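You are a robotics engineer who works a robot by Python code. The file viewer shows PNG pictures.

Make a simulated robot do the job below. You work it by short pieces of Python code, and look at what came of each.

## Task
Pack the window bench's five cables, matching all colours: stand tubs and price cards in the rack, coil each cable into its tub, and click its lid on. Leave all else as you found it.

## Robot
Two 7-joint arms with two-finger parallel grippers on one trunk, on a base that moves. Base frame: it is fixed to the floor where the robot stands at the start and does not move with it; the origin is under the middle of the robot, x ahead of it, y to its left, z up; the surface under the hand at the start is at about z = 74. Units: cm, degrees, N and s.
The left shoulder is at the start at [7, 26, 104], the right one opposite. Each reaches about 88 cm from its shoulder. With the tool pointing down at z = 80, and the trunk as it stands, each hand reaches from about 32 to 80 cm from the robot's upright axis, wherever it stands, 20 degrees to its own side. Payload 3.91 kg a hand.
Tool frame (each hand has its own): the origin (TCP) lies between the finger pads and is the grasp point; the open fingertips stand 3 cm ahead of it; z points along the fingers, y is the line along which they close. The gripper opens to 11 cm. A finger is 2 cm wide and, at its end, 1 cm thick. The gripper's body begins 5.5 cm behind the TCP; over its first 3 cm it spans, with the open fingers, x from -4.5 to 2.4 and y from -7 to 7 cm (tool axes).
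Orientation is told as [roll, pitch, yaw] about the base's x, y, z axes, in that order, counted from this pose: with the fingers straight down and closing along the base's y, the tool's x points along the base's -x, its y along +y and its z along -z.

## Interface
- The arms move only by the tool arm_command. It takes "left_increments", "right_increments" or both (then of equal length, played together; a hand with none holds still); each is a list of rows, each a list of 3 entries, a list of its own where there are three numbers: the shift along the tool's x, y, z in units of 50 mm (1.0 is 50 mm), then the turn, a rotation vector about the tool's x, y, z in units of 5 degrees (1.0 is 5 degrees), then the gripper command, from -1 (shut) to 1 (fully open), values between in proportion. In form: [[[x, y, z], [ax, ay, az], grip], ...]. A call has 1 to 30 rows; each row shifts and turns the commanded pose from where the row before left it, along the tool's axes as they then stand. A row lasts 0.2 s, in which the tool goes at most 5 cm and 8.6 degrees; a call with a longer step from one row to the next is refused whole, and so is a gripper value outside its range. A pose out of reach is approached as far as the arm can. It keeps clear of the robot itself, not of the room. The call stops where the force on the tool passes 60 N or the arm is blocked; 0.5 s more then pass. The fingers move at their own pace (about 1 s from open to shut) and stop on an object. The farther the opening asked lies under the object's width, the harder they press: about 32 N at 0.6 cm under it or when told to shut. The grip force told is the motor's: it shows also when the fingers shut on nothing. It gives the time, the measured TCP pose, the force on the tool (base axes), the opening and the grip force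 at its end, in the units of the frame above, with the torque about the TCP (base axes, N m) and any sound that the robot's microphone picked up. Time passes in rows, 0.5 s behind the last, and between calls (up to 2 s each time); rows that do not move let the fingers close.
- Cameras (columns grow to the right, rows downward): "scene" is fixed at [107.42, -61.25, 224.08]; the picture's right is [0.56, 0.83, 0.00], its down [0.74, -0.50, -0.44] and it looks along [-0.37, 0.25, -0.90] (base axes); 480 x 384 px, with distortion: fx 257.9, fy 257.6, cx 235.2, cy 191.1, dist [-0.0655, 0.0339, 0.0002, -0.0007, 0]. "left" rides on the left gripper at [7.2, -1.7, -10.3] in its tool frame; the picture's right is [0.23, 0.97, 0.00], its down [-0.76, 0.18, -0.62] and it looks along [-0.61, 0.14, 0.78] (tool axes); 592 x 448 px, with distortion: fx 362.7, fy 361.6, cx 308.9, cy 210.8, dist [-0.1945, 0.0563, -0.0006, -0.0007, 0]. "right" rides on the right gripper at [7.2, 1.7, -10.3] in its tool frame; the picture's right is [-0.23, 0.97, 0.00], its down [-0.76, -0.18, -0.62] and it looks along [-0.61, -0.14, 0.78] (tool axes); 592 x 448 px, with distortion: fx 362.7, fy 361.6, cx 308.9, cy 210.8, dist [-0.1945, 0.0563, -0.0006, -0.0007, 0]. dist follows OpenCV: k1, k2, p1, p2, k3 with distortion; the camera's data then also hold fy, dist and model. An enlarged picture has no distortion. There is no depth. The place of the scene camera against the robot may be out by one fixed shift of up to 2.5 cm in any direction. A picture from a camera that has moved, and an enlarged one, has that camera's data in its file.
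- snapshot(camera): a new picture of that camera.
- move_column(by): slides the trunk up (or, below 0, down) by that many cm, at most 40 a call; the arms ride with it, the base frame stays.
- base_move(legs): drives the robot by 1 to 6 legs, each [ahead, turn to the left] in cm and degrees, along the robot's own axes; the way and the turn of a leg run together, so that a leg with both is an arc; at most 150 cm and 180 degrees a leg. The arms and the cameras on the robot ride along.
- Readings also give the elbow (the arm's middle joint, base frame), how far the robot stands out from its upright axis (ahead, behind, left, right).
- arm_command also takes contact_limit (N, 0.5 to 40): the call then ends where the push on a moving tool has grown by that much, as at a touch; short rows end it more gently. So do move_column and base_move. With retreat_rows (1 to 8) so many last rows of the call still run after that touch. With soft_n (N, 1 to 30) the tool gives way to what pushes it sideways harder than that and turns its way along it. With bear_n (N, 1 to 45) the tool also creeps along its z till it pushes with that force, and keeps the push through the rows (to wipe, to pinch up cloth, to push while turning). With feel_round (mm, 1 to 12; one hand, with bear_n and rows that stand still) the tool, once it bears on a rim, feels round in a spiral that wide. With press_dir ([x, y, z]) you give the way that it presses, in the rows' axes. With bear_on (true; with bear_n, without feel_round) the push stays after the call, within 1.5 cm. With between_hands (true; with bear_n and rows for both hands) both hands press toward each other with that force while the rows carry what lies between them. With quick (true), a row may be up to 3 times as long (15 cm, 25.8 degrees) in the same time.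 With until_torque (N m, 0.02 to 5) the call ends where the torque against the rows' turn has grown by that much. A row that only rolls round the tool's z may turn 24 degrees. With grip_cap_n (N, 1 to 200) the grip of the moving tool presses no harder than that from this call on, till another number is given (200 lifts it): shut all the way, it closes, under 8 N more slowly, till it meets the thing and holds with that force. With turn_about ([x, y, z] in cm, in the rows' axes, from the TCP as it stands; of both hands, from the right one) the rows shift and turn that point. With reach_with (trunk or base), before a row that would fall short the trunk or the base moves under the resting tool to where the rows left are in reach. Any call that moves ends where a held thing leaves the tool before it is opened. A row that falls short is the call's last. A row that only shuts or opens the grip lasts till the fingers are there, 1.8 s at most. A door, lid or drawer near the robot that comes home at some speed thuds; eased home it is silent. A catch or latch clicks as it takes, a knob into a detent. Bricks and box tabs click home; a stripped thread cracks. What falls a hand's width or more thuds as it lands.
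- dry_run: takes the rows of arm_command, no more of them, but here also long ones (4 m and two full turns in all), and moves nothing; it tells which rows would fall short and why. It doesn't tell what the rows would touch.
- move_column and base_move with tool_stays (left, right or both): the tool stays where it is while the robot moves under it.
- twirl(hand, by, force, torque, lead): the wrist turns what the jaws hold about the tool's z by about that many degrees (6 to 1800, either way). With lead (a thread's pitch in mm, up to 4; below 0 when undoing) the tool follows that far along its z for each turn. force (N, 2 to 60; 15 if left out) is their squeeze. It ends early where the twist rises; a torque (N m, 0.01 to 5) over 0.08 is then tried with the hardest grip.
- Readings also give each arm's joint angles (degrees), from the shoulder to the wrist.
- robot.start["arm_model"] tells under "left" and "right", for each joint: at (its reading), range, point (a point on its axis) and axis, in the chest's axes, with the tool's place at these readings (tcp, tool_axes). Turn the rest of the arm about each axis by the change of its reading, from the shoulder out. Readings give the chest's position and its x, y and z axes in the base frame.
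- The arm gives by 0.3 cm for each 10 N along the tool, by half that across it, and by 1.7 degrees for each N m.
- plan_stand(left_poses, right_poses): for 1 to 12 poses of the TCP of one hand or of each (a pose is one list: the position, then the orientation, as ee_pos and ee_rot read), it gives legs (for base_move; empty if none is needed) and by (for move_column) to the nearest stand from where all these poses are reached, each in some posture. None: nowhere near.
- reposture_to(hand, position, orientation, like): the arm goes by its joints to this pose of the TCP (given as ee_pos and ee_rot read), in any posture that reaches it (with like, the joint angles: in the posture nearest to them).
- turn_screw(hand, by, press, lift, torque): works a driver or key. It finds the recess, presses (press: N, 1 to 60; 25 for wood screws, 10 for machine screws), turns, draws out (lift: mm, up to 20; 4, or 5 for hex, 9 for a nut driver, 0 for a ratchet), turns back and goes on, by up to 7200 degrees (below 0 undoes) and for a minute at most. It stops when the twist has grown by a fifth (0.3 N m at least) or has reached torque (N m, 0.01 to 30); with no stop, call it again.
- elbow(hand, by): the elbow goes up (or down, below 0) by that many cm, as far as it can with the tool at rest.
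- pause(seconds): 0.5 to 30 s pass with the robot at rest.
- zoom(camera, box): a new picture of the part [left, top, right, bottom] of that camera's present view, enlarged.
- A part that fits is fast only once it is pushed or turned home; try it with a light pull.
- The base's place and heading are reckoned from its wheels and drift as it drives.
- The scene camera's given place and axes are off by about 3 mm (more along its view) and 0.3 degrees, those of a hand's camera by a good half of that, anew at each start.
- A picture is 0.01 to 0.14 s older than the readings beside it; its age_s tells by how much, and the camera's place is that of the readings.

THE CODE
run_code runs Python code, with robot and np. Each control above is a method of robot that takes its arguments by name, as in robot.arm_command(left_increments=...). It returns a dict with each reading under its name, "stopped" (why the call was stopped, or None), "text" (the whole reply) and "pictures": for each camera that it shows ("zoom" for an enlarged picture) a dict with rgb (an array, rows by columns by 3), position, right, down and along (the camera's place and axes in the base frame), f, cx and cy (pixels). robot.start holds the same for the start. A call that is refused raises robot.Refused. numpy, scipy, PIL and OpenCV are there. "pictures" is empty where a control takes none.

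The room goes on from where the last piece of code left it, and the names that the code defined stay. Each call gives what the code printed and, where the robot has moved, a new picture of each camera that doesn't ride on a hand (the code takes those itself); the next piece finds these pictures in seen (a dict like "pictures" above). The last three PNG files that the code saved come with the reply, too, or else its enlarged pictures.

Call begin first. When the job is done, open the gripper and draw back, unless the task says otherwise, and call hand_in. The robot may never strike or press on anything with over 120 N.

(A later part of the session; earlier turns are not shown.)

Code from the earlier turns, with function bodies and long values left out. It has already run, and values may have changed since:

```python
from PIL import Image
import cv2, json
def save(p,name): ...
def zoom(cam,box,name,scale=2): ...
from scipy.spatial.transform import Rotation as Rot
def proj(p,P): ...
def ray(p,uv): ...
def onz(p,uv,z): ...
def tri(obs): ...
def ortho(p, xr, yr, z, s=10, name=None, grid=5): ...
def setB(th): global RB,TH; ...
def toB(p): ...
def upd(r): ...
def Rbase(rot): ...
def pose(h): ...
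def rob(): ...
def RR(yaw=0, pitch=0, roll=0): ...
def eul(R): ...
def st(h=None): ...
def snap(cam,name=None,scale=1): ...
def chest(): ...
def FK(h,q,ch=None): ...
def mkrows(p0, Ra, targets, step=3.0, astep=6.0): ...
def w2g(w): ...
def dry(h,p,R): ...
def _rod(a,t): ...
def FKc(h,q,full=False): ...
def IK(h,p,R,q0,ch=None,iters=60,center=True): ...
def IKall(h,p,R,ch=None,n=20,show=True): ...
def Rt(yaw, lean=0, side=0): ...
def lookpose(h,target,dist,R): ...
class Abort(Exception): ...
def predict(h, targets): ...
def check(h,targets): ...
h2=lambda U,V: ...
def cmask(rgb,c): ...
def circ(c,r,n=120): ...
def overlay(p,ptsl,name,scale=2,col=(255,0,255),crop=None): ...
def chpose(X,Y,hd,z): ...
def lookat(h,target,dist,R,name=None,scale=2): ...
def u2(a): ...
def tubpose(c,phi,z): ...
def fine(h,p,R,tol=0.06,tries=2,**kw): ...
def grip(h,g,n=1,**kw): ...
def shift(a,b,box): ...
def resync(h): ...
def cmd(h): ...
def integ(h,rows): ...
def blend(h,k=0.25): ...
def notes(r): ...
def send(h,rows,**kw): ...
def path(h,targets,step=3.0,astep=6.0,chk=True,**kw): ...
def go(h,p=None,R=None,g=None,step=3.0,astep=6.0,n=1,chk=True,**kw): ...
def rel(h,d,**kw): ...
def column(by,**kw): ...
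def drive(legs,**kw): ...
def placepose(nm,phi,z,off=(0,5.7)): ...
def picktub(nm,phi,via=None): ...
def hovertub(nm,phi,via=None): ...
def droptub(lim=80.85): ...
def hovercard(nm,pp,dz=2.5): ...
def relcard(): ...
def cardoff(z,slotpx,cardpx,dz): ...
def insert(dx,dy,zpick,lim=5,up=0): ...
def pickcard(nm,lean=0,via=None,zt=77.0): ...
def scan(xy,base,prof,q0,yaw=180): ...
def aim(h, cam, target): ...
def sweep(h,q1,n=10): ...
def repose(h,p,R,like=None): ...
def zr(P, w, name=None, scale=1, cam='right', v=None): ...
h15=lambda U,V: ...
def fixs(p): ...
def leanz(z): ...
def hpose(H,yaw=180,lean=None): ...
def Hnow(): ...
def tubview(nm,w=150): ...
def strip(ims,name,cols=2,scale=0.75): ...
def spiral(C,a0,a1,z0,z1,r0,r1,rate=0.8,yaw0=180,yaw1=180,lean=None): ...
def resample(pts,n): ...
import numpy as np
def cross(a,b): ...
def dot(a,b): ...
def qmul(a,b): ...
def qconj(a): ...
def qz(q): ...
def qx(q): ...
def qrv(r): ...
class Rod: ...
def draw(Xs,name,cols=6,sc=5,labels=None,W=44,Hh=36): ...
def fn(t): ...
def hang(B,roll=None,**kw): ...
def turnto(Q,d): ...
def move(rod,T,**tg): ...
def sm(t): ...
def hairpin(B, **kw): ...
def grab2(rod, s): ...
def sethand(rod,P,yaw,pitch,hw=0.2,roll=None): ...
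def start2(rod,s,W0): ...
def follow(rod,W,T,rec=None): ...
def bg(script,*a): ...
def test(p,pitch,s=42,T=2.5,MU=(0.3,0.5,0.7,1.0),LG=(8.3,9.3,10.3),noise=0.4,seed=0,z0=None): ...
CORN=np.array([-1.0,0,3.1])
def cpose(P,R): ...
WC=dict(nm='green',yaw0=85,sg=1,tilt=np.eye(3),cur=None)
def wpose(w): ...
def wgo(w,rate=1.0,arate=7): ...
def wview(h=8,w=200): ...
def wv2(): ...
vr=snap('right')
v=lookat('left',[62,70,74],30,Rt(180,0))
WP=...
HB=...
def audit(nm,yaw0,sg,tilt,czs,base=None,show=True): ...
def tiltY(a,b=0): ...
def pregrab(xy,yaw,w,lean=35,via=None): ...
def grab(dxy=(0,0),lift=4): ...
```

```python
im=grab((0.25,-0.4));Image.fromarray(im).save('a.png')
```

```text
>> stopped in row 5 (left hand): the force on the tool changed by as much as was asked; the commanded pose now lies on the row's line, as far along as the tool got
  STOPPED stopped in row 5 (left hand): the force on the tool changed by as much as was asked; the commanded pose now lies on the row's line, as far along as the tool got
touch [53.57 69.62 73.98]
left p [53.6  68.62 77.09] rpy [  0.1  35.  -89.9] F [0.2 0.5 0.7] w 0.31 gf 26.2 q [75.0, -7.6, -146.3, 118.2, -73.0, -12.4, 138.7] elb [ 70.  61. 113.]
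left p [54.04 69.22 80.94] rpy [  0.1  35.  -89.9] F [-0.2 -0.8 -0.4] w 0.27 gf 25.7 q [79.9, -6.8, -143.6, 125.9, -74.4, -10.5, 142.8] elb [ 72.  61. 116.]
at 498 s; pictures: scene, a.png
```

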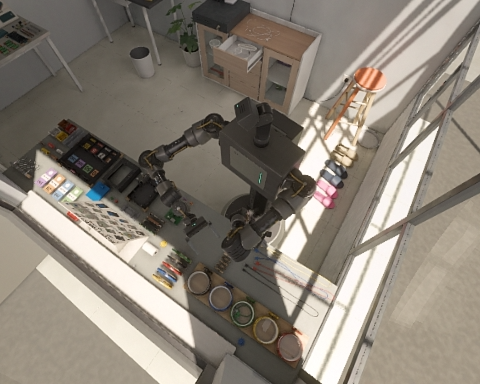

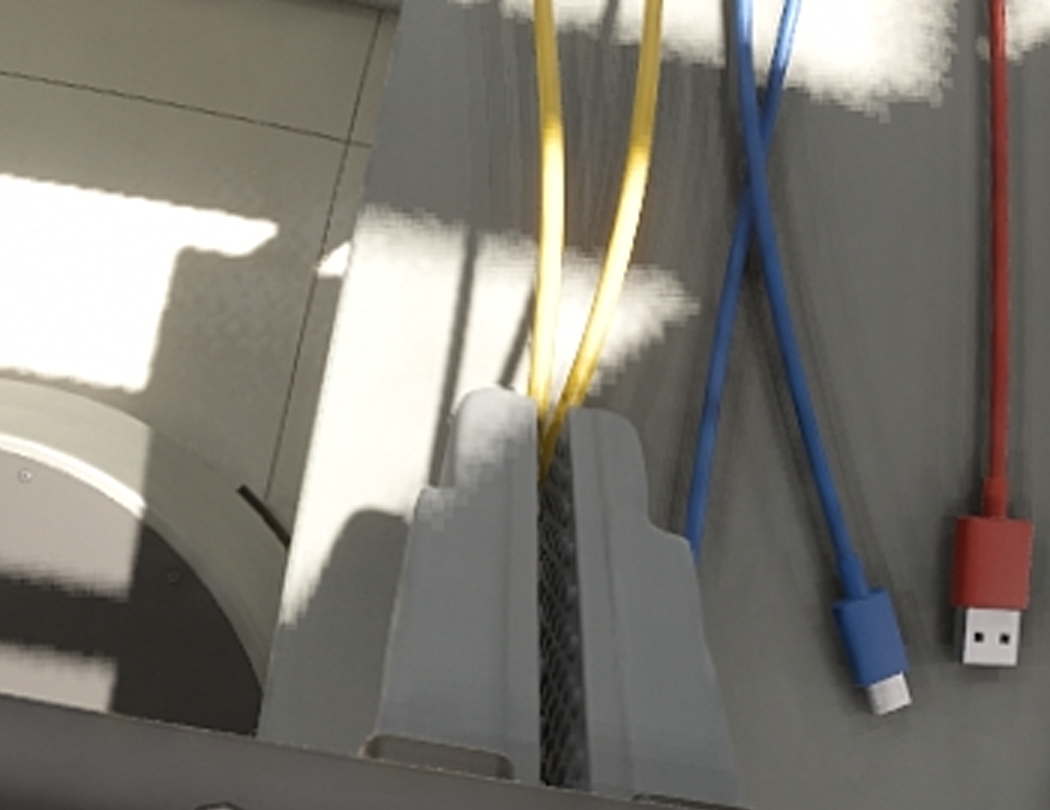

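```python
path('left',[(*cpose([60,74,88],Rt(270,20)),-1),(*cpose([66,78,98],Rt(270,5)),-1)],step=1.5,astep=4);st('left')
a=zr(cmd('left')[0]+[0,0,-6],200)['rgb']
column(14,tool_stays='right')
WC.update(nm='yellow',yaw0=100,sg=1,tilt=np.eye(3));p,R=wpose(WP[0])
path('left',[([76,82,124],RR(240),-1),([85,90,p[2]],RR(160),-1),(p,R,-1)],step=1.5,astep=7);WC['cur']=WP[0].copy();st('left')
p,R=aim('right',np.array([76,48,118]),[91,92,88]);go('right',p,R)
upd(robot.pause(seconds=1.5))
strip([a,wview()],'a.png',2,1.2)
```

```text
>> left hand out of reach, approached as far as the arm can: row 11 (row 11: joint 3, 4 at its end (1 is at the shoulder); short by 0.7 cm and 1.0 degrees)
left p [61.3  74.67 92.85] rpy [ -0.4  17.9 -90.3] F [-0.2  0.7 -0.3] w 0.26 gf 25.3 q [111.3, 19.2, -145.9, 144.1, -58.7, -13.7, 118.1] elb [ 72.  79. 135.]
left p [ 89.03  95.18 127.32] rpy [  0.    0.2 100.2] F [0.1 0.4 0.6] w 0.31 gf 25.7 q [129.0, 41.9, -147.8, 63.7, -76.6, 38.0, -149.8] elb [ 64.  93. 155.]
at 516 s; pictures: scene, a.png
```

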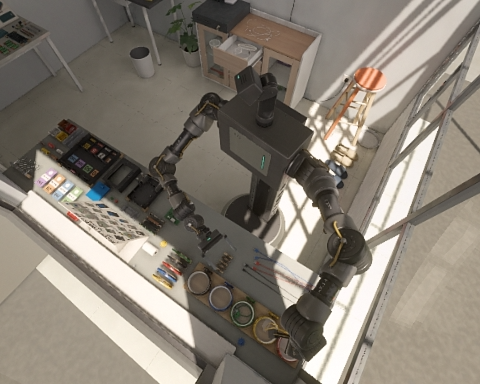

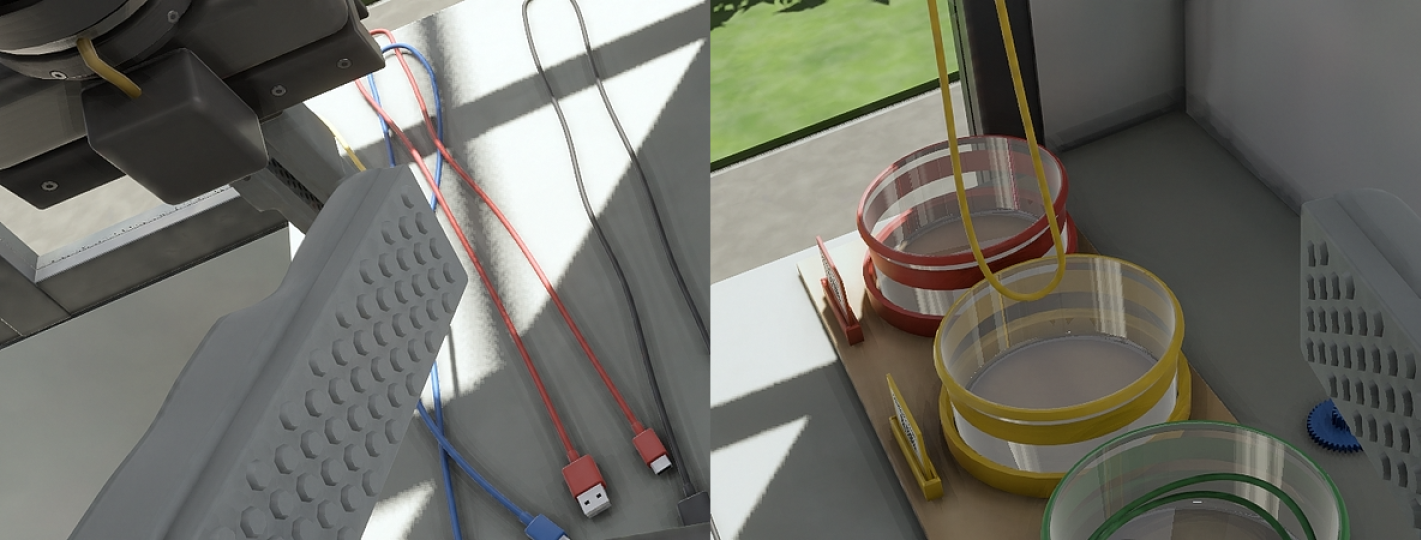

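```python
def wind1(d1=-10,d2=-9):
    ims=[]
    wgo(WP[1]);ims.append(wview())
    wgo(WP[2]);ims.append(wview())
    column(d1,tool_stays='both')
    wgo(WP[3]);ims.append(wview())
    column(d2,tool_stays='both')
    wgo(WP[4]);ims.append(wview())
    wgo(WP[5]);ims.append(wview())
    wgo(WP[6]);ims.append(wview())
    strip(ims,'a.png',3,0.8);st('left');zoom('left',[200,0,470,200],'b.png',1.3)
wind1()
```

```text
left p [90.15 89.79 96.39] rpy [-0.3  0.1 10.1] F [-0.1  0.8 -1.2] w 0.24 gf 24.2 q [108.8, 46.7, -123.5, 68.7, -76.2, 19.2, 129.0] elb [ 67.  94. 127.]
at 542 s; pictures: scene, a.png, b.png
```

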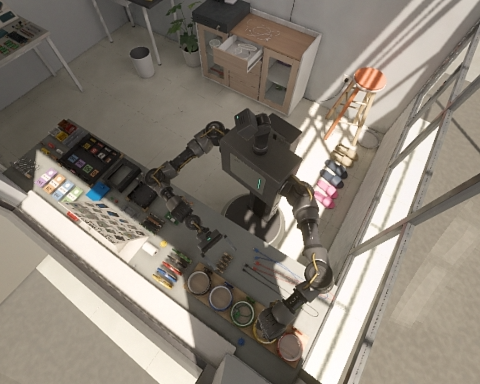

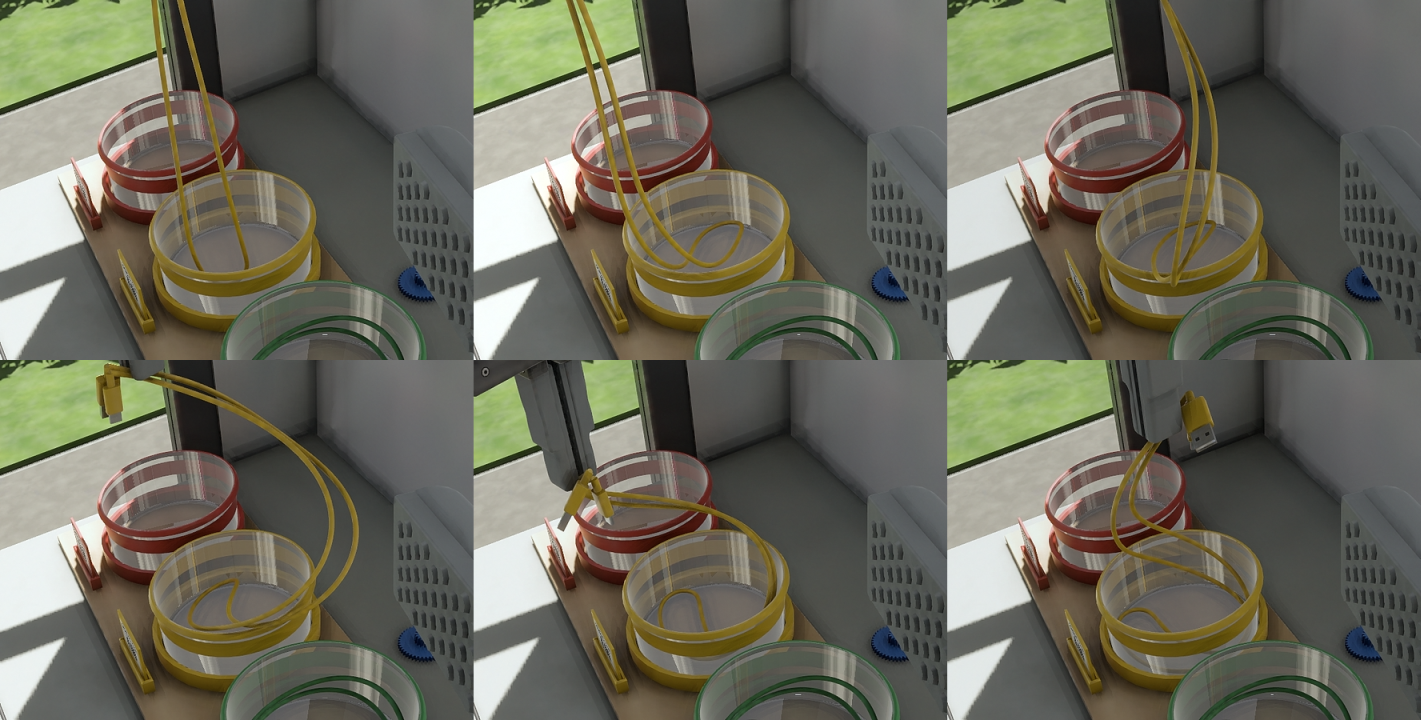

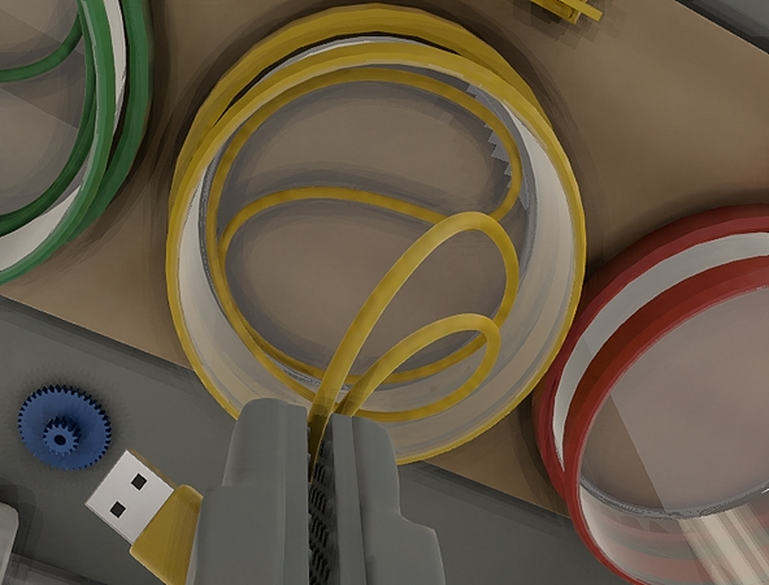

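```python
ims=[]
wgo([0.2,-3.5,12.5,284],rate=0.7);wgo([-0.6,-2.4,9.5,297],rate=0.6);ims.append(wv2())
wgo([-0.8,-1.2,7.5,297],rate=0.5);ims.append(wv2())
strip(ims,'a.png',1,1);st('left')
```

```text
left p [90.4  90.5  85.07] rpy [-0.1  0.  36.9] F [ 0.3 -0.2  0.3] w 0.24 gf 23.8 q [92.5, 46.7, -116.7, 62.8, -68.2, 12.6, 153.5] elb [ 68.  94. 119.]
at 549 s; pictures: scene, a.png
```

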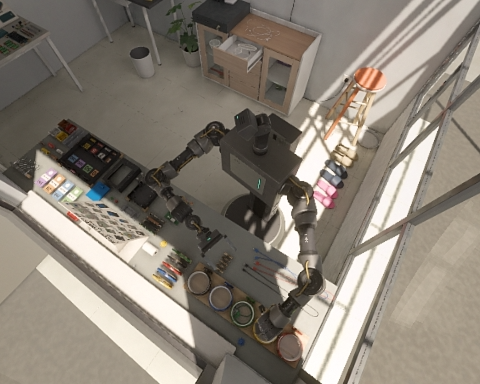

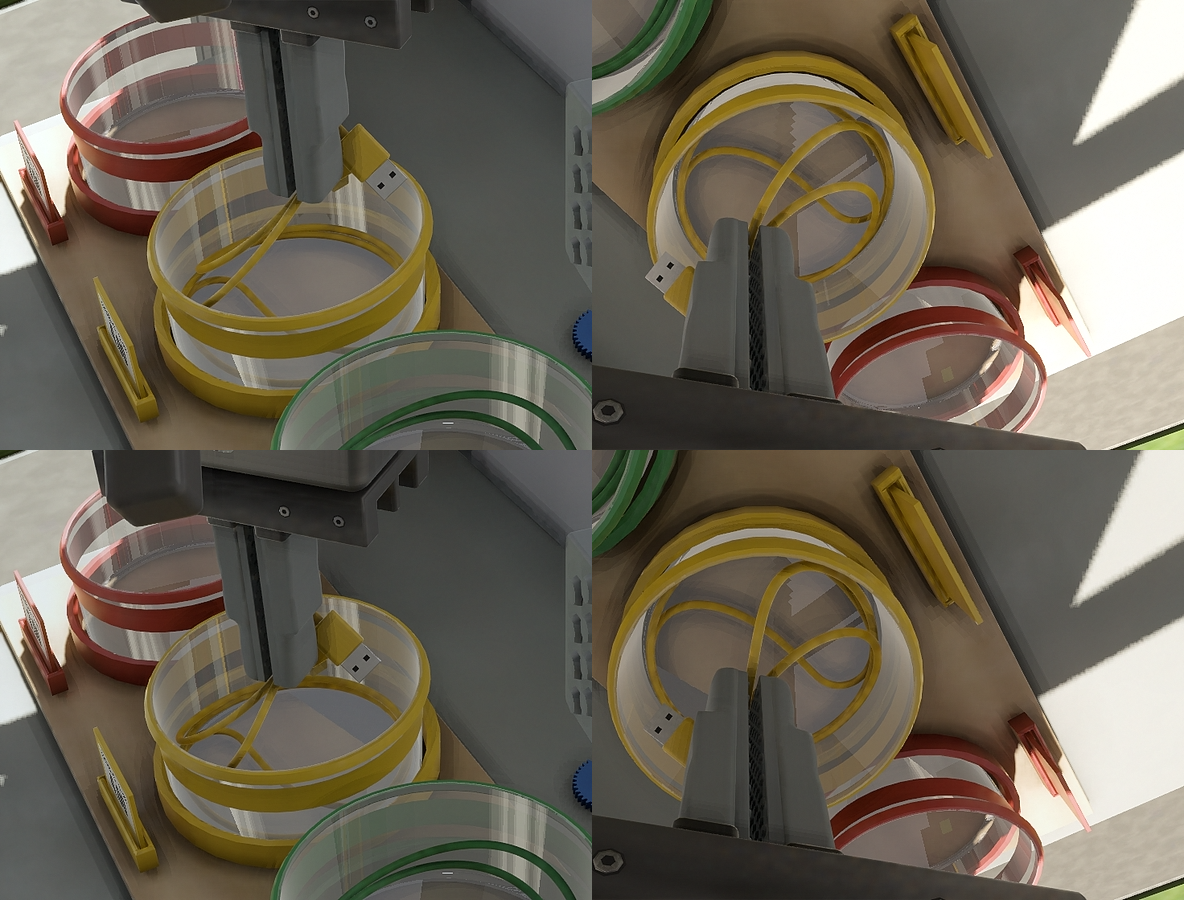

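```python
def down(w):
    w=np.array(w,float);r=go('left',*wpose(w),step=0.4,contact_limit=2.5);WC['cur']=w;st('left');return r
def letgo():
    grip('left',w2g(1.1),n=3);rel('left',[0,0,4],step=0.4);grip('left',w2g(2.0));rel('left',[0,0,5],step=0.8)
ims=[]
down([-0.6,-1.4,3.2,297]);down([-0.3,-1.6,2.0,297]);ims.append(wv2())
letgo();ims.append(wv2());strip(ims,'a.png',1,1)
```

```text
left p [90.42 90.4  80.63] rpy [-0.1  0.  36.9] F [ 0.2 -0.3  0.6] w 0.24 gf 23.9 q [86.4, 44.5, -115.7, 57.6, -64.2, 12.5, 151.9] elb [ 68.  93. 116.]
  >> stopped in row 4 (left hand): the force on the tool changed by as much as was asked; the commanded pose now lies on the row's line, as far along as the tool got
  STOPPED stopped in row 4 (left hand): the force on the tool changed by as much as was asked; the commanded pose now lies on the row's line, as far along as the tool got
left p [90.75 90.39 79.53] rpy [-0.1  0.  36.9] F [ 0.   0.6 -0.9] w 0.24 gf 24.5 q [84.7, 43.2, -115.8, 54.9, -63.1, 13.2, 151.0] elb [ 69.  92. 116.]
at 560 s; pictures: scene, a.png
```

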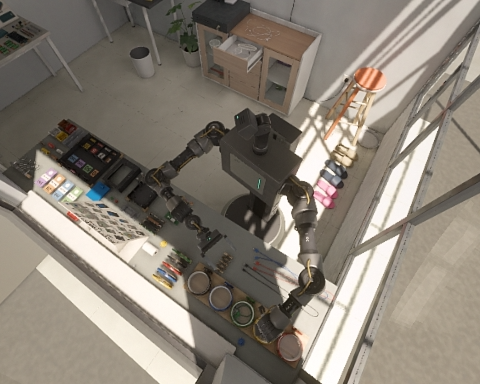

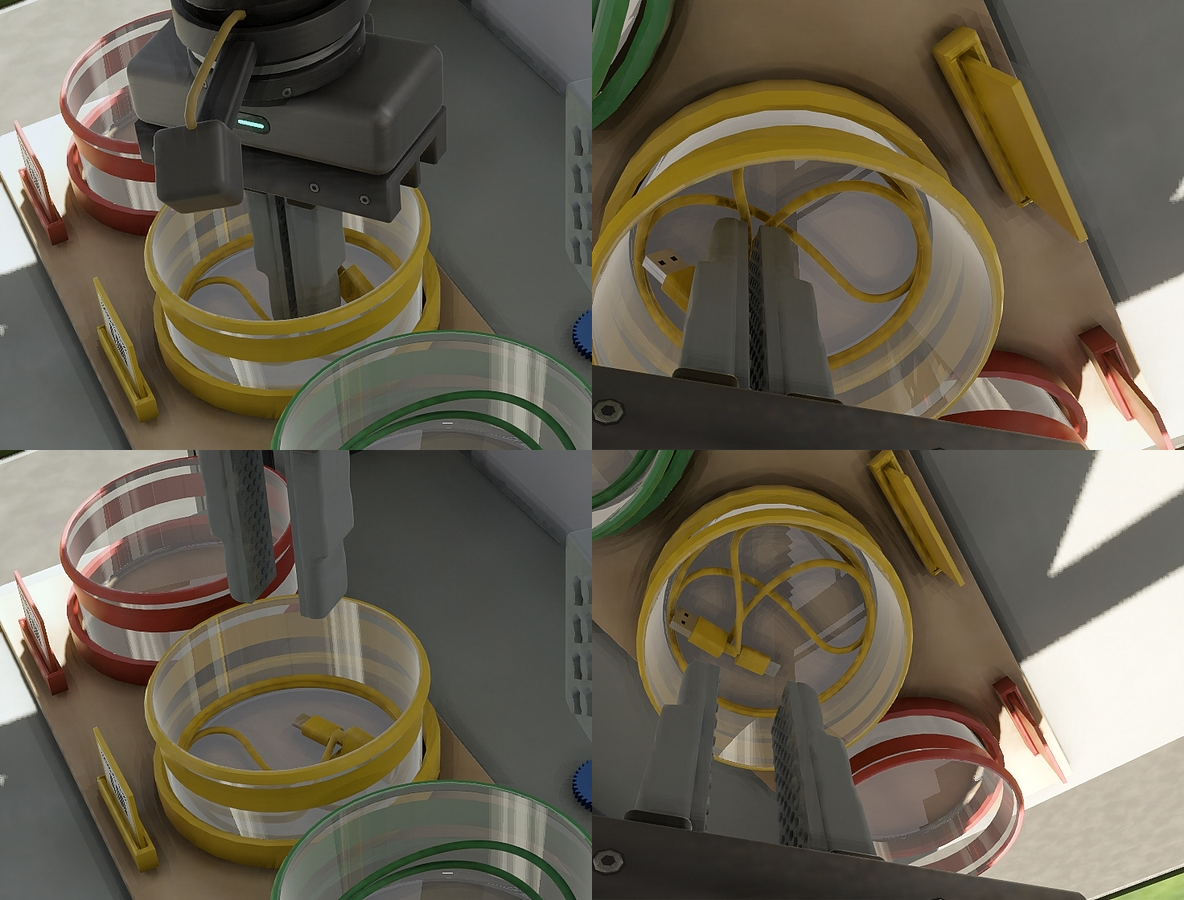

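```python
p,R=aim('right',np.array([66,2,118]),[63,78,74]);print(dry('right',p,R));go('right',p,R);st('right')
path('left',[([85,85,92],RR(320),w2g(3.6))],astep=8)
Image.fromarray(pregrab((58.75,72.4),284,3.6,via=([66,72,88],Rt(284,20)))).save('a.png')
```

```text
every row is in reach
right p [ 62.84  10.98 109.31] rpy [  0.4  82.  -82.7] F [-1.  -0.1 -0.4] w 11.02 gf 0.0 q [78.6, 73.8, -80.8, 103.4, -38.4, 71.9, -128.9] elb [ 37. -16. 117.]
left p [59.04 71.52 78.87] rpy [ -0.2  35.1 -76. ] F [-1.2  0.3 -0.2] w 3.63 gf 0.0 q [87.9, 7.2, -138.3, 123.8, -73.9, -2.2, 136.1] elb [ 74.  70. 116.]
at 570 s; pictures: scene, a.png
```

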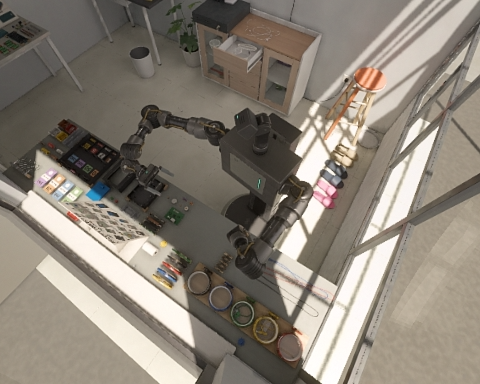

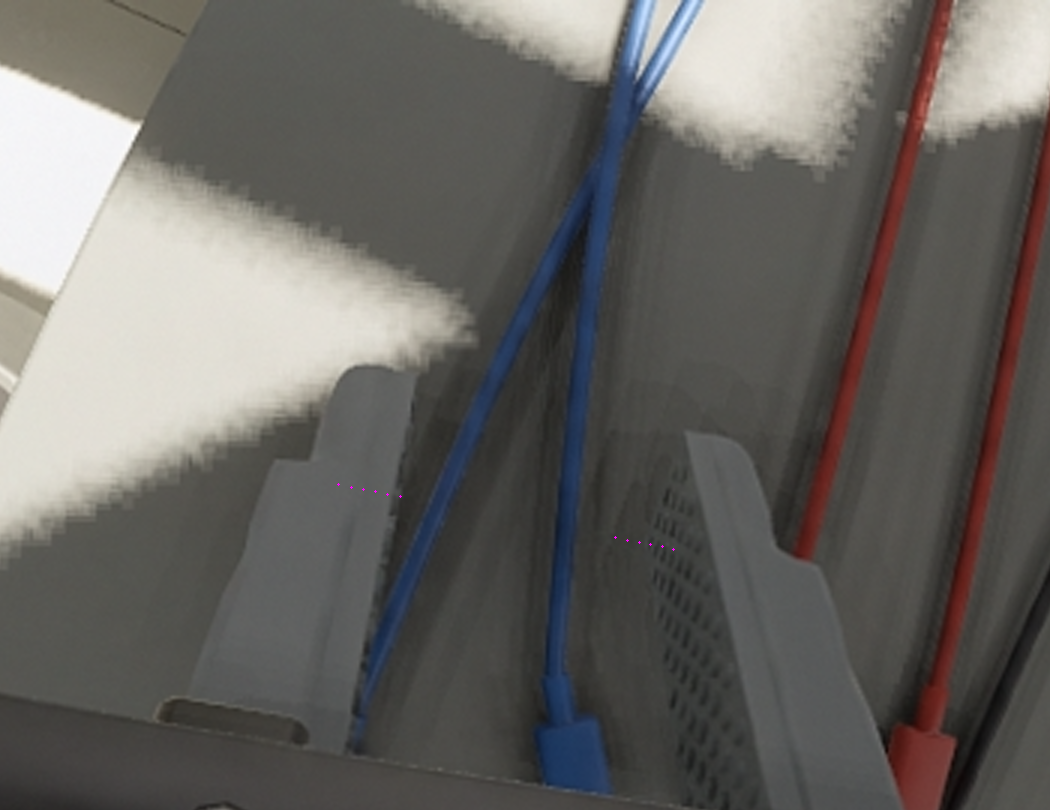

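```python
grip('left',w2g(4.0))
im=grab((0.15,-0.8),lift=2)
def tableview():
    return zr([62,82,74],200)['rgb']
ims=[cv2.resize(im,(592,450)),tableview()]
path('left',[(*cpose([62,58,78],Rt(280,15)),-1)],step=1,astep=4);st('left');ims.append(tableview())
path('left',[(*cpose([65,46,82],Rt(275,0)),-1)],step=1,astep=4);st('left');ims.append(tableview())
strip(ims,'a.png',2,1)
v=fixs(snap('scene'));b_=fixs(zr([62,85,74],130,cam='scene',v=v));ortho(b_,(48,82),(50,118),74,s=16,name='b.png',grid=0);
```

```text
>> stopped in row 6 (left hand): the force on the tool changed by as much as was asked; the commanded pose now lies on the row's line, as far along as the tool got
  STOPPED stopped in row 6 (left hand): the force on the tool changed by as much as was asked; the commanded pose now lies on the row's line, as far along as the tool got
touch [58.94 71.54 73.87]
left p [59.17 70.62 76.98] rpy [ -0.2  35.3 -76.1] F [0.2 0.2 0.8] w 0.22 gf 32.0 q [85.9, 5.4, -139.5, 120.0, -72.8, -2.4, 135.0] elb [ 74.  69. 115.]
left p [59.41 71.24 79.03] rpy [ -0.1  35.1 -76. ] F [-0.3 -1.   1.2] w 0.22 gf 31.6 q [88.7, 6.8, -138.5, 123.1, -73.4, -1.2, 135.5] elb [ 74.  70. 117.]
left p [61.84 58.15 81.35] rpy [  0.2  15.1 -80.2] F [-0.3  0.4 -0.2] w 0.22 gf 32.3 q [93.5, 3.5, -126.5, 122.1, -68.0, -5.1, 133.1] elb [ 74.  67. 120.]
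left p [64.94 47.24 84.94] rpy [  0.   -0.1 -84.8] F [0.2 0.7 0.1] w 0.22 gf 32.0 q [97.5, 1.6, -118.2, 115.4, -61.3, -4.8, 124.3] elb [ 74.  66. 123.]
at 585 s; pictures: scene, a.png, b.png
```

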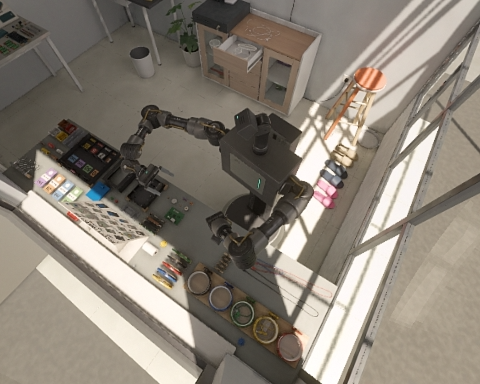

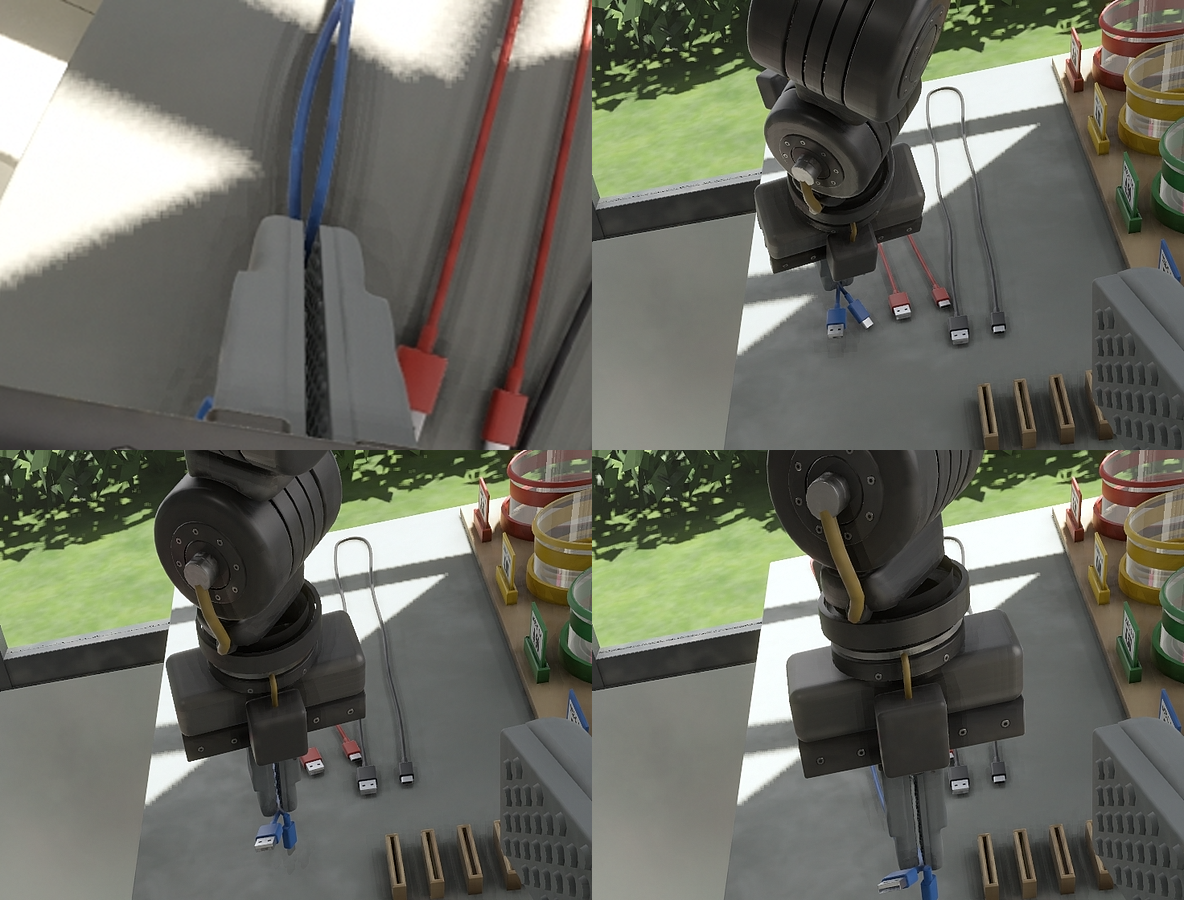

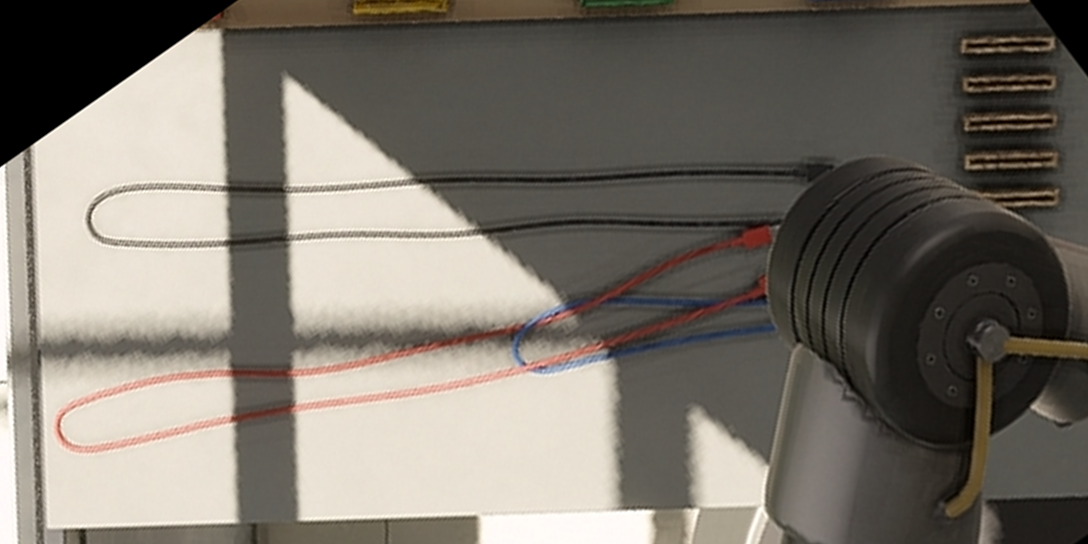

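```python
def topmap(name=None,s=14):
    v=fixs(snap('scene'));b_=fixs(zr([62,80,74],140,cam='scene',v=v));return ortho(b_,(48,82),(40,118),74,s=s,name=name,grid=0)
path('left',[(*cpose([68,34,82],Rt(272,-5)),-1)],step=0.8,astep=4);st('left');a=topmap()
path('left',[(*cpose([69,32,94],Rt(270,-8)),-1)],step=0.8,astep=4);st('left');b2=topmap()
Image.fromarray(np.vstack([a,b2])).save('a.png')
```

```text
left p [67.88 35.25 84.92] rpy [ -0.1  -4.8 -88.1] F [1.1 0.3 0.1] w 0.22 gf 31.8 q [94.8, -9.9, -115.6, 92.6, -58.8, 1.8, 112.7] elb [ 71.  59. 122.]
left p [68.81 33.33 97.03] rpy [  0.   -7.7 -89.7] F [-0.   0.2  0.1] w 0.22 gf 32.1 q [107.8, -7.8, -106.7, 95.2, -62.0, 12.8, 113.7] elb [ 71.  60. 130.]
at 593 s; pictures: scene, a.png
```

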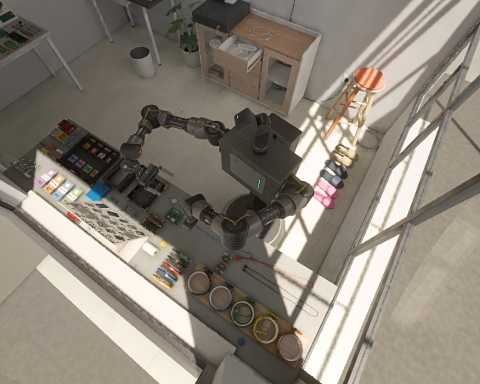

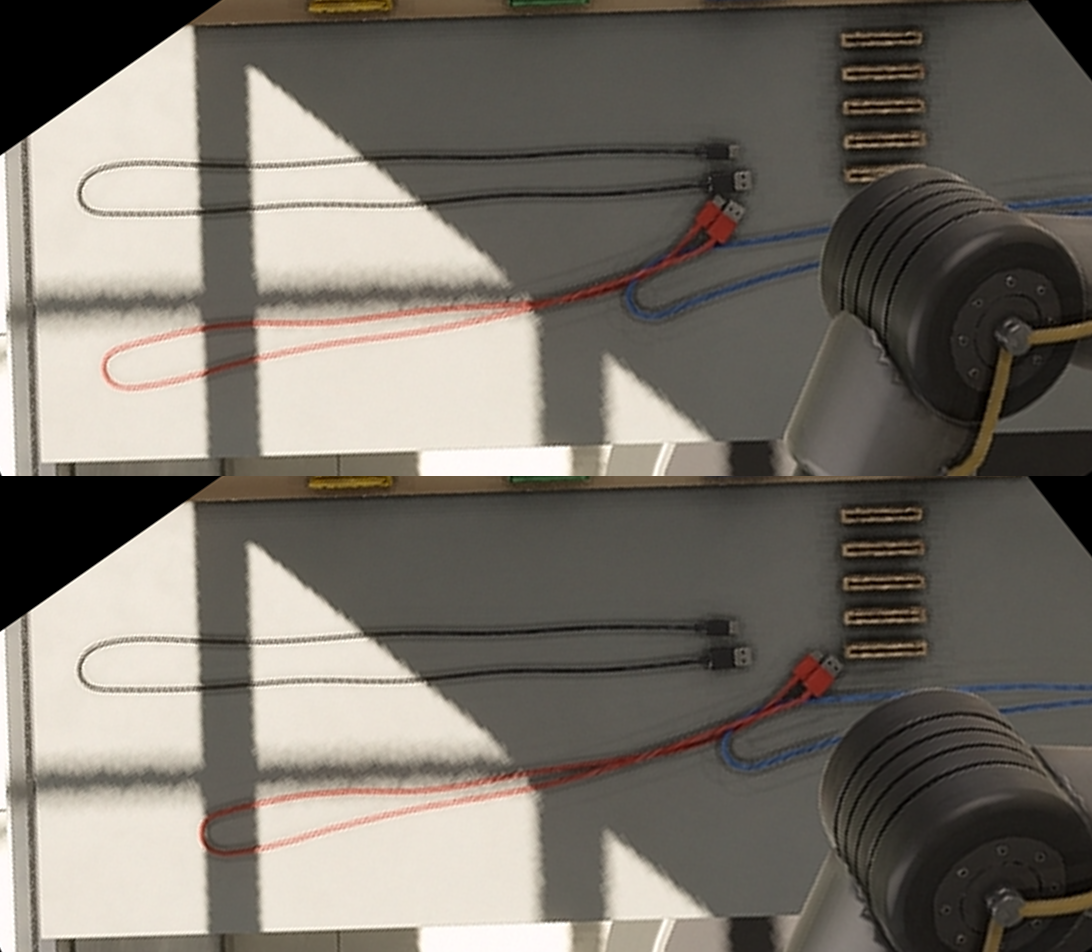

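```python
vr=snap('right');zr([65,63,74.5],70,'a.png',2,v=vr)
v=fixs(snap('scene'));zr([65,63,74],30,'b.png',2,cam='scene',v=v);
```

```text
at 593 s; pictures: a.png, b.png
```

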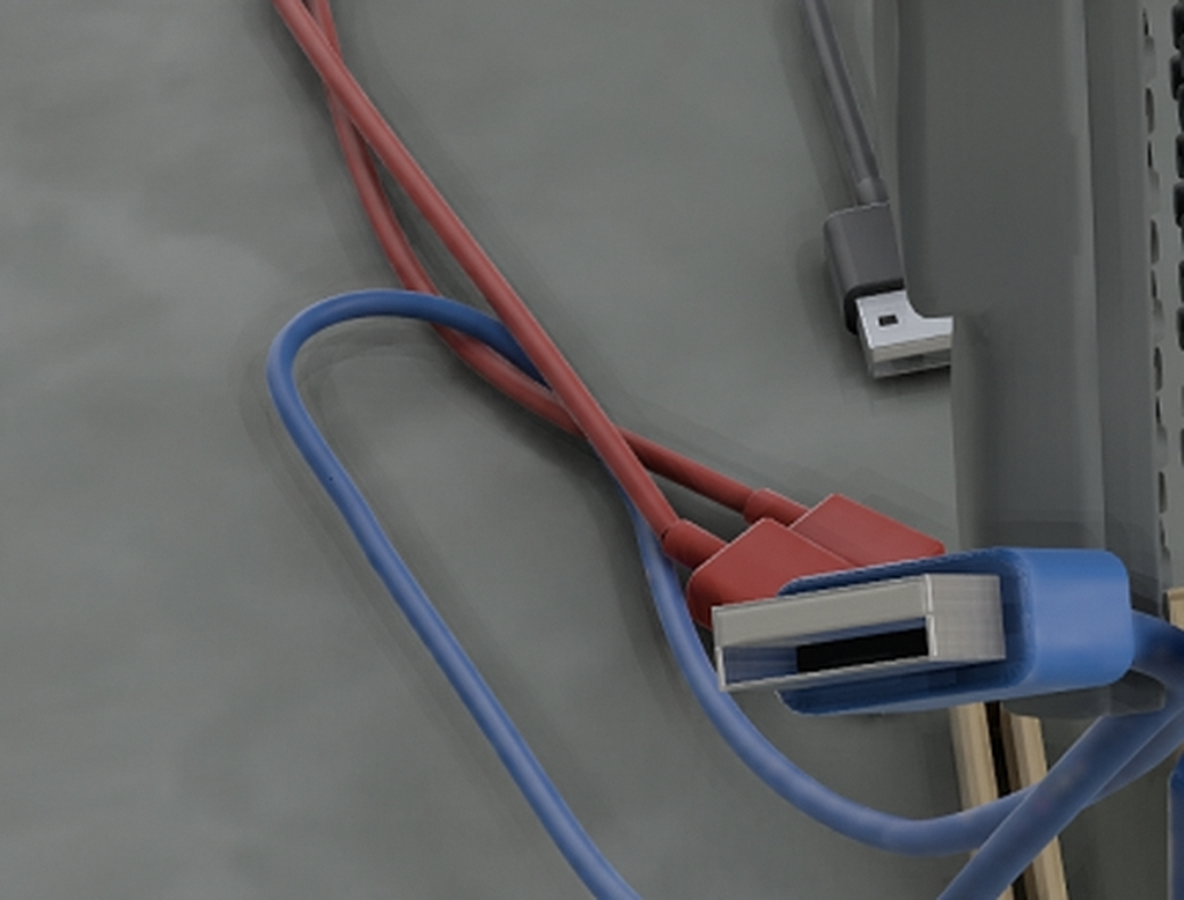

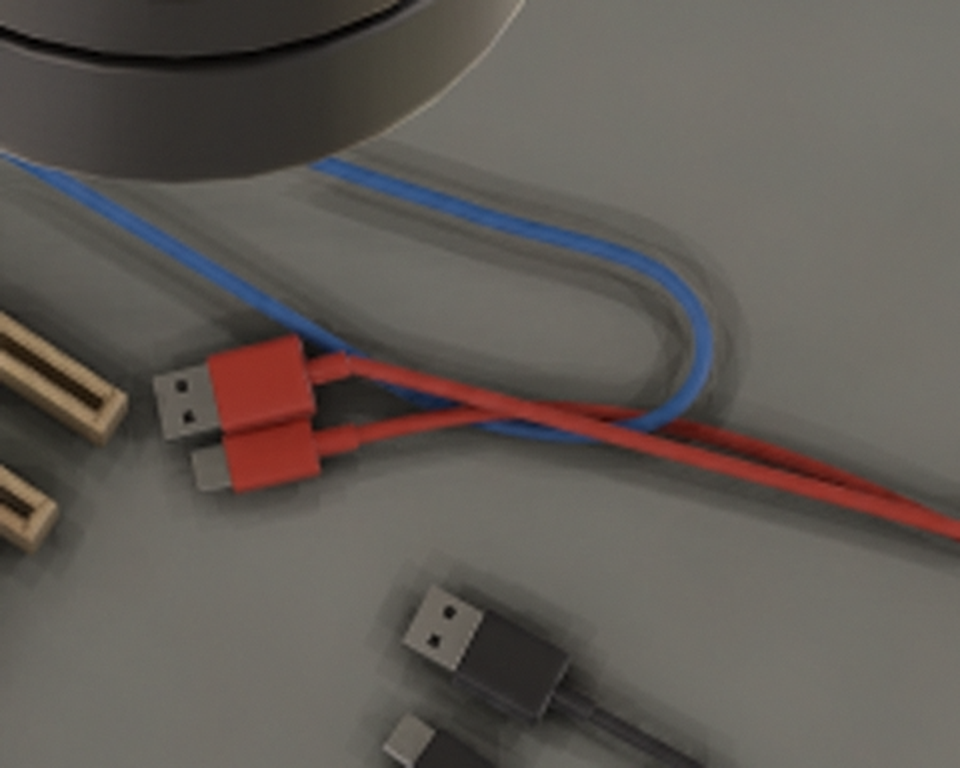

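```python
column(14,tool_stays='right')
ims=[zr([65,60,78],150)['rgb']]
path('left',[(*cpose([70,46,114],Rt(260,0)),-1)],step=0.8,astep=4);st('left');ims.append(zr([65,60,78],150)['rgb'])
path('left',[(*cpose([70,52,120],Rt(260,0)),-1)],step=0.8,astep=4);st('left');ims.append(zr([65,60,78],150)['rgb'])
path('left',[(*cpose([70,54,126],Rt(260,0)),-1)],step=0.8,astep=4);st('left');ims.append(zr([65,60,78],150)['rgb'])
strip(ims,'a.png',2,1)
```

```text
left p [ 70.24  47.14 116.9 ] rpy [  -0.5   -0.5 -100.5] F [ 0.5 -0.1 -1. ] w 0.25 gf 32.2 q [117.3, 8.3, -106.8, 112.2, -67.5, 20.6, 102.0] elb [ 71.  71. 150.]
left p [ 70.16  52.99 122.98] rpy [ 1.000e-01 -1.000e-01 -1.003e+02] F [ 0.3  0.4 -1.1] w 0.25 gf 31.6 q [124.9, 17.8, -104.7, 118.5, -70.4, 27.3, 99.3] elb [ 68.  77. 154.]
left p [ 70.09  54.98 128.94] rpy [-0.000e+00 -1.000e-01 -1.003e+02] F [ 0.4  0.  -0.7] w 0.25 gf 32.0 q [134.4, 20.4, -106.7, 116.7, -70.1, 36.8, 94.9] elb [ 64.  79. 158.]
at 607 s; pictures: scene, a.png
```

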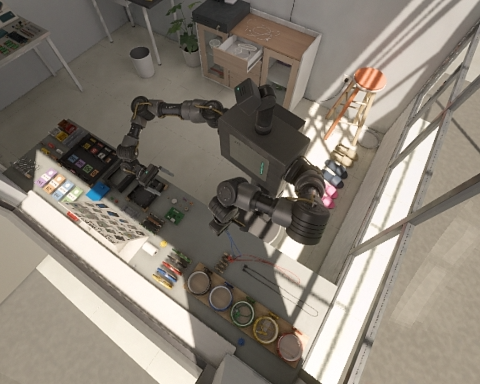

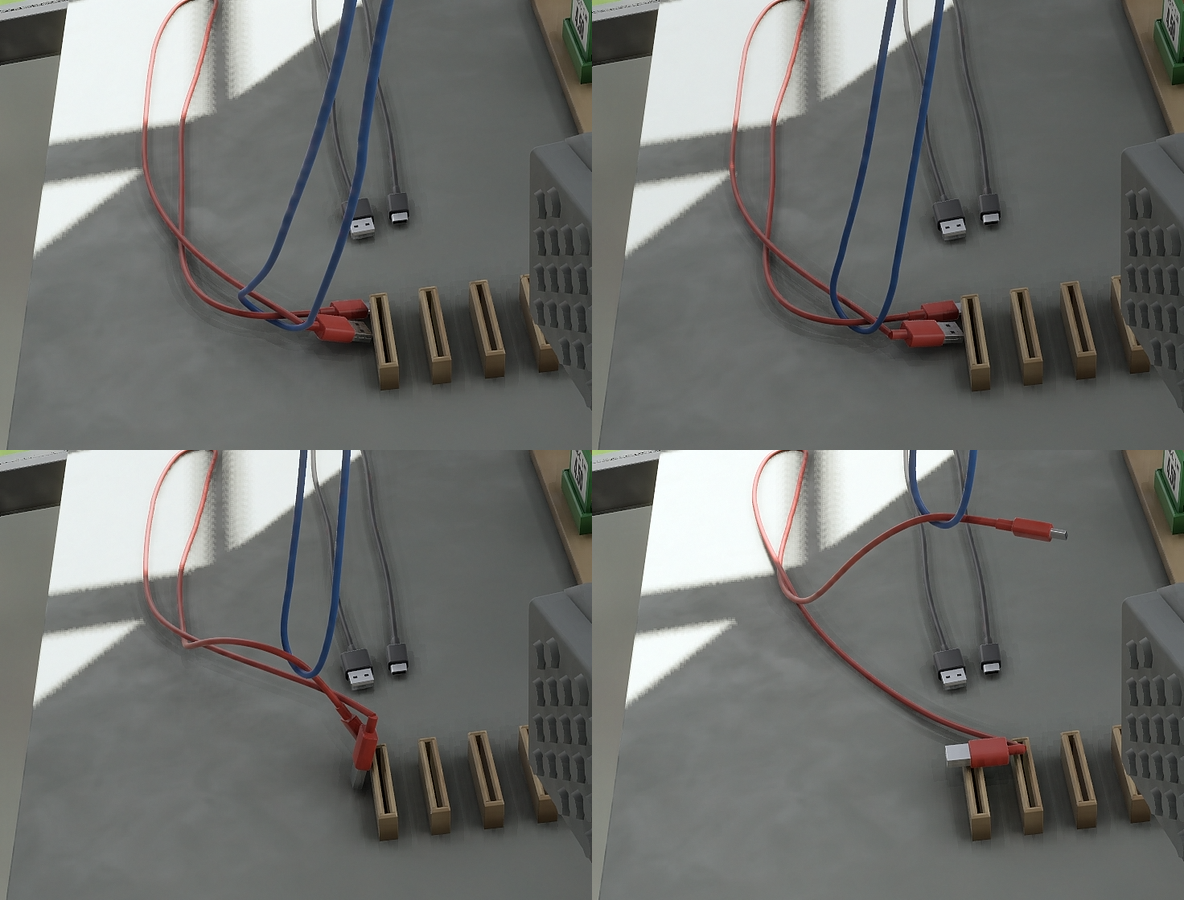

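```python
import inspect
print(WP,WC)
st('left');st('right');print(rob())
zr([65,60,78],150)
```

```text
[[ 4.00e+00  1.50e+00  5.00e+01  0.00e+00]
 [ 4.00e+00  1.50e+00  4.20e+01  0.00e+00]
 [ 7.00e-01  7.40e+00  3.30e+01  3.00e+00]
 [ 4.70e+00 -2.20e+00  2.33e+01  3.00e+00]
 [ 2.20e+00 -5.00e+00  2.05e+01  9.50e+01]
 [-3.00e-01 -7.70e+00  1.75e+01  1.88e+02]
 [-3.00e-01 -2.50e+00  1.90e+01  2.70e+02]
 [ 2.00e-01 -4.00e+00  1.25e+01  2.84e+02]
 [-6.00e-01 -3.60e+00  9.50e+00  2.97e+02]
 [-1.20e+00 -2.40e+00  8.50e+00  2.97e+02]
 [-1.00e+00 -2.40e+00  3.20e+00  2.97e+02]
 [-3.00e-01 -2.20e+00  2.20e+00  2.97e+02]] {'nm': 'yellow', 'yaw0': 100, 'sg': 1, 'tilt': array([[1., 0., 0.],
       [0., 1., 0.],
       [0., 0., 1.]]), 'cur': array([ -0.3,  -1.6,   2. , 297. ])}
left p [ 70.09  54.98 128.94] rpy [-0.000e+00 -1.000e-01 -1.003e+02] F [ 0.4  0.  -0.7] w 0.25 gf 32.0 q [134.4, 20.4, -106.7, 116.7, -70.1, 36.8, 94.9] elb [ 64.  79. 158.]
right p [ 62.85  10.97 109.34] rpy [  0.6  82.  -82.3] F [-1.1 -0.1  0.3] w 11.02 gf 0.1 q [71.2, 66.6, -94.9, 92.7, -38.2, 71.1, -150.2] elb [ 41. -14. 128.]
[25.75 48.24 -8.5 ]
at 607 s; pictures: 758_zoom.png
```

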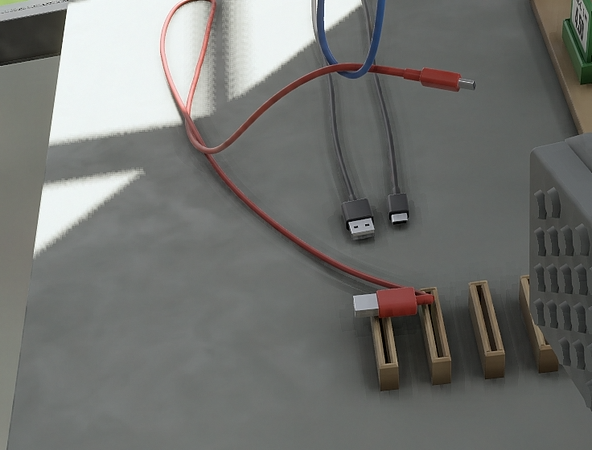

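```python
ims=[]
rel('left',[3,1,-3],step=0.6);ims.append(zr([68,60,78],170)['rgb'])
rel('left',[3,1,-1],step=0.6);ims.append(zr([68,60,78],170)['rgb'])
st('left');strip(ims,'a.png',2,1)
```

```text
left p [ 76.17  57.03 125.02] rpy [-0.000e+00 -1.000e-01 -1.003e+02] F [-0.2  0.6 -0.4] w 0.25 gf 32.4 q [129.1, 21.1, -113.9, 108.6, -70.0, 31.6, 83.5] elb [ 67.  80. 155.]
at 611 s; pictures: scene, a.png
```

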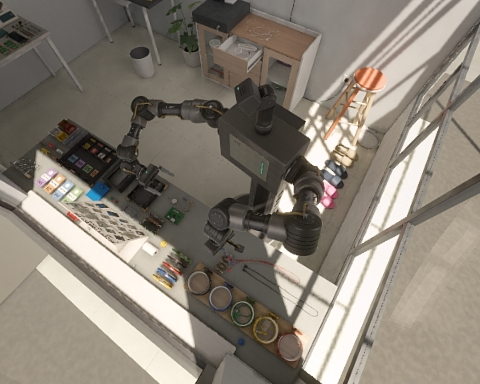

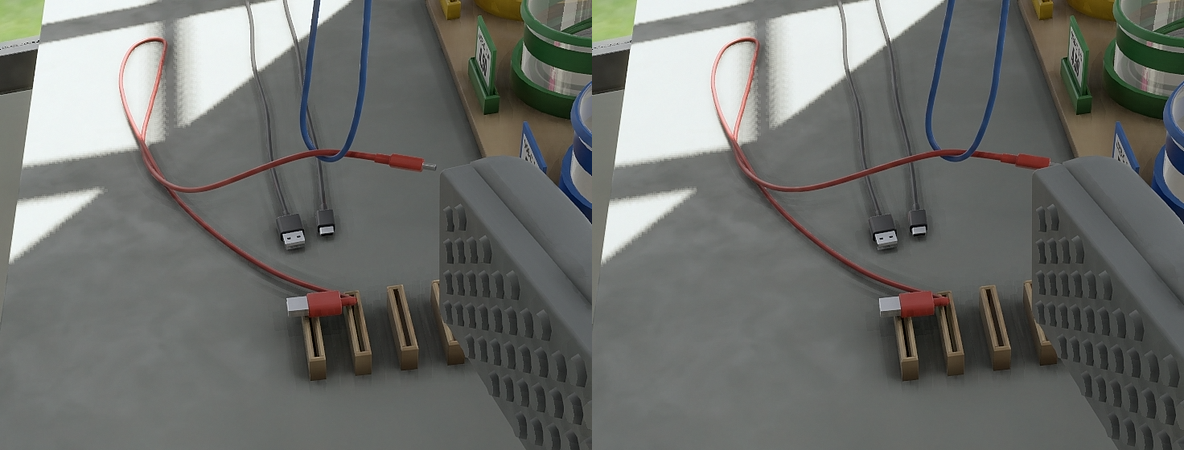

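```python
ims=[]
rel('left',[2,-4,1],step=0.6);ims.append(zr([68,60,78],200)['rgb'])
rel('left',[2,-3,2],step=0.6);ims.append(zr([68,60,78],200)['rgb'])
st('left');strip(ims,'a.png',2,1)
```

```text
left p [ 80.17  49.91 128.  ] rpy [ 1.000e-01  0.000e+00 -1.003e+02] F [ 0.1 -0.3  0. ] w 0.25 gf 31.7 q [129.4, 8.3, -116.3, 88.7, -71.3, 39.3, 75.9] elb [ 67.  72. 157.]
at 616 s; pictures: scene, a.png
```

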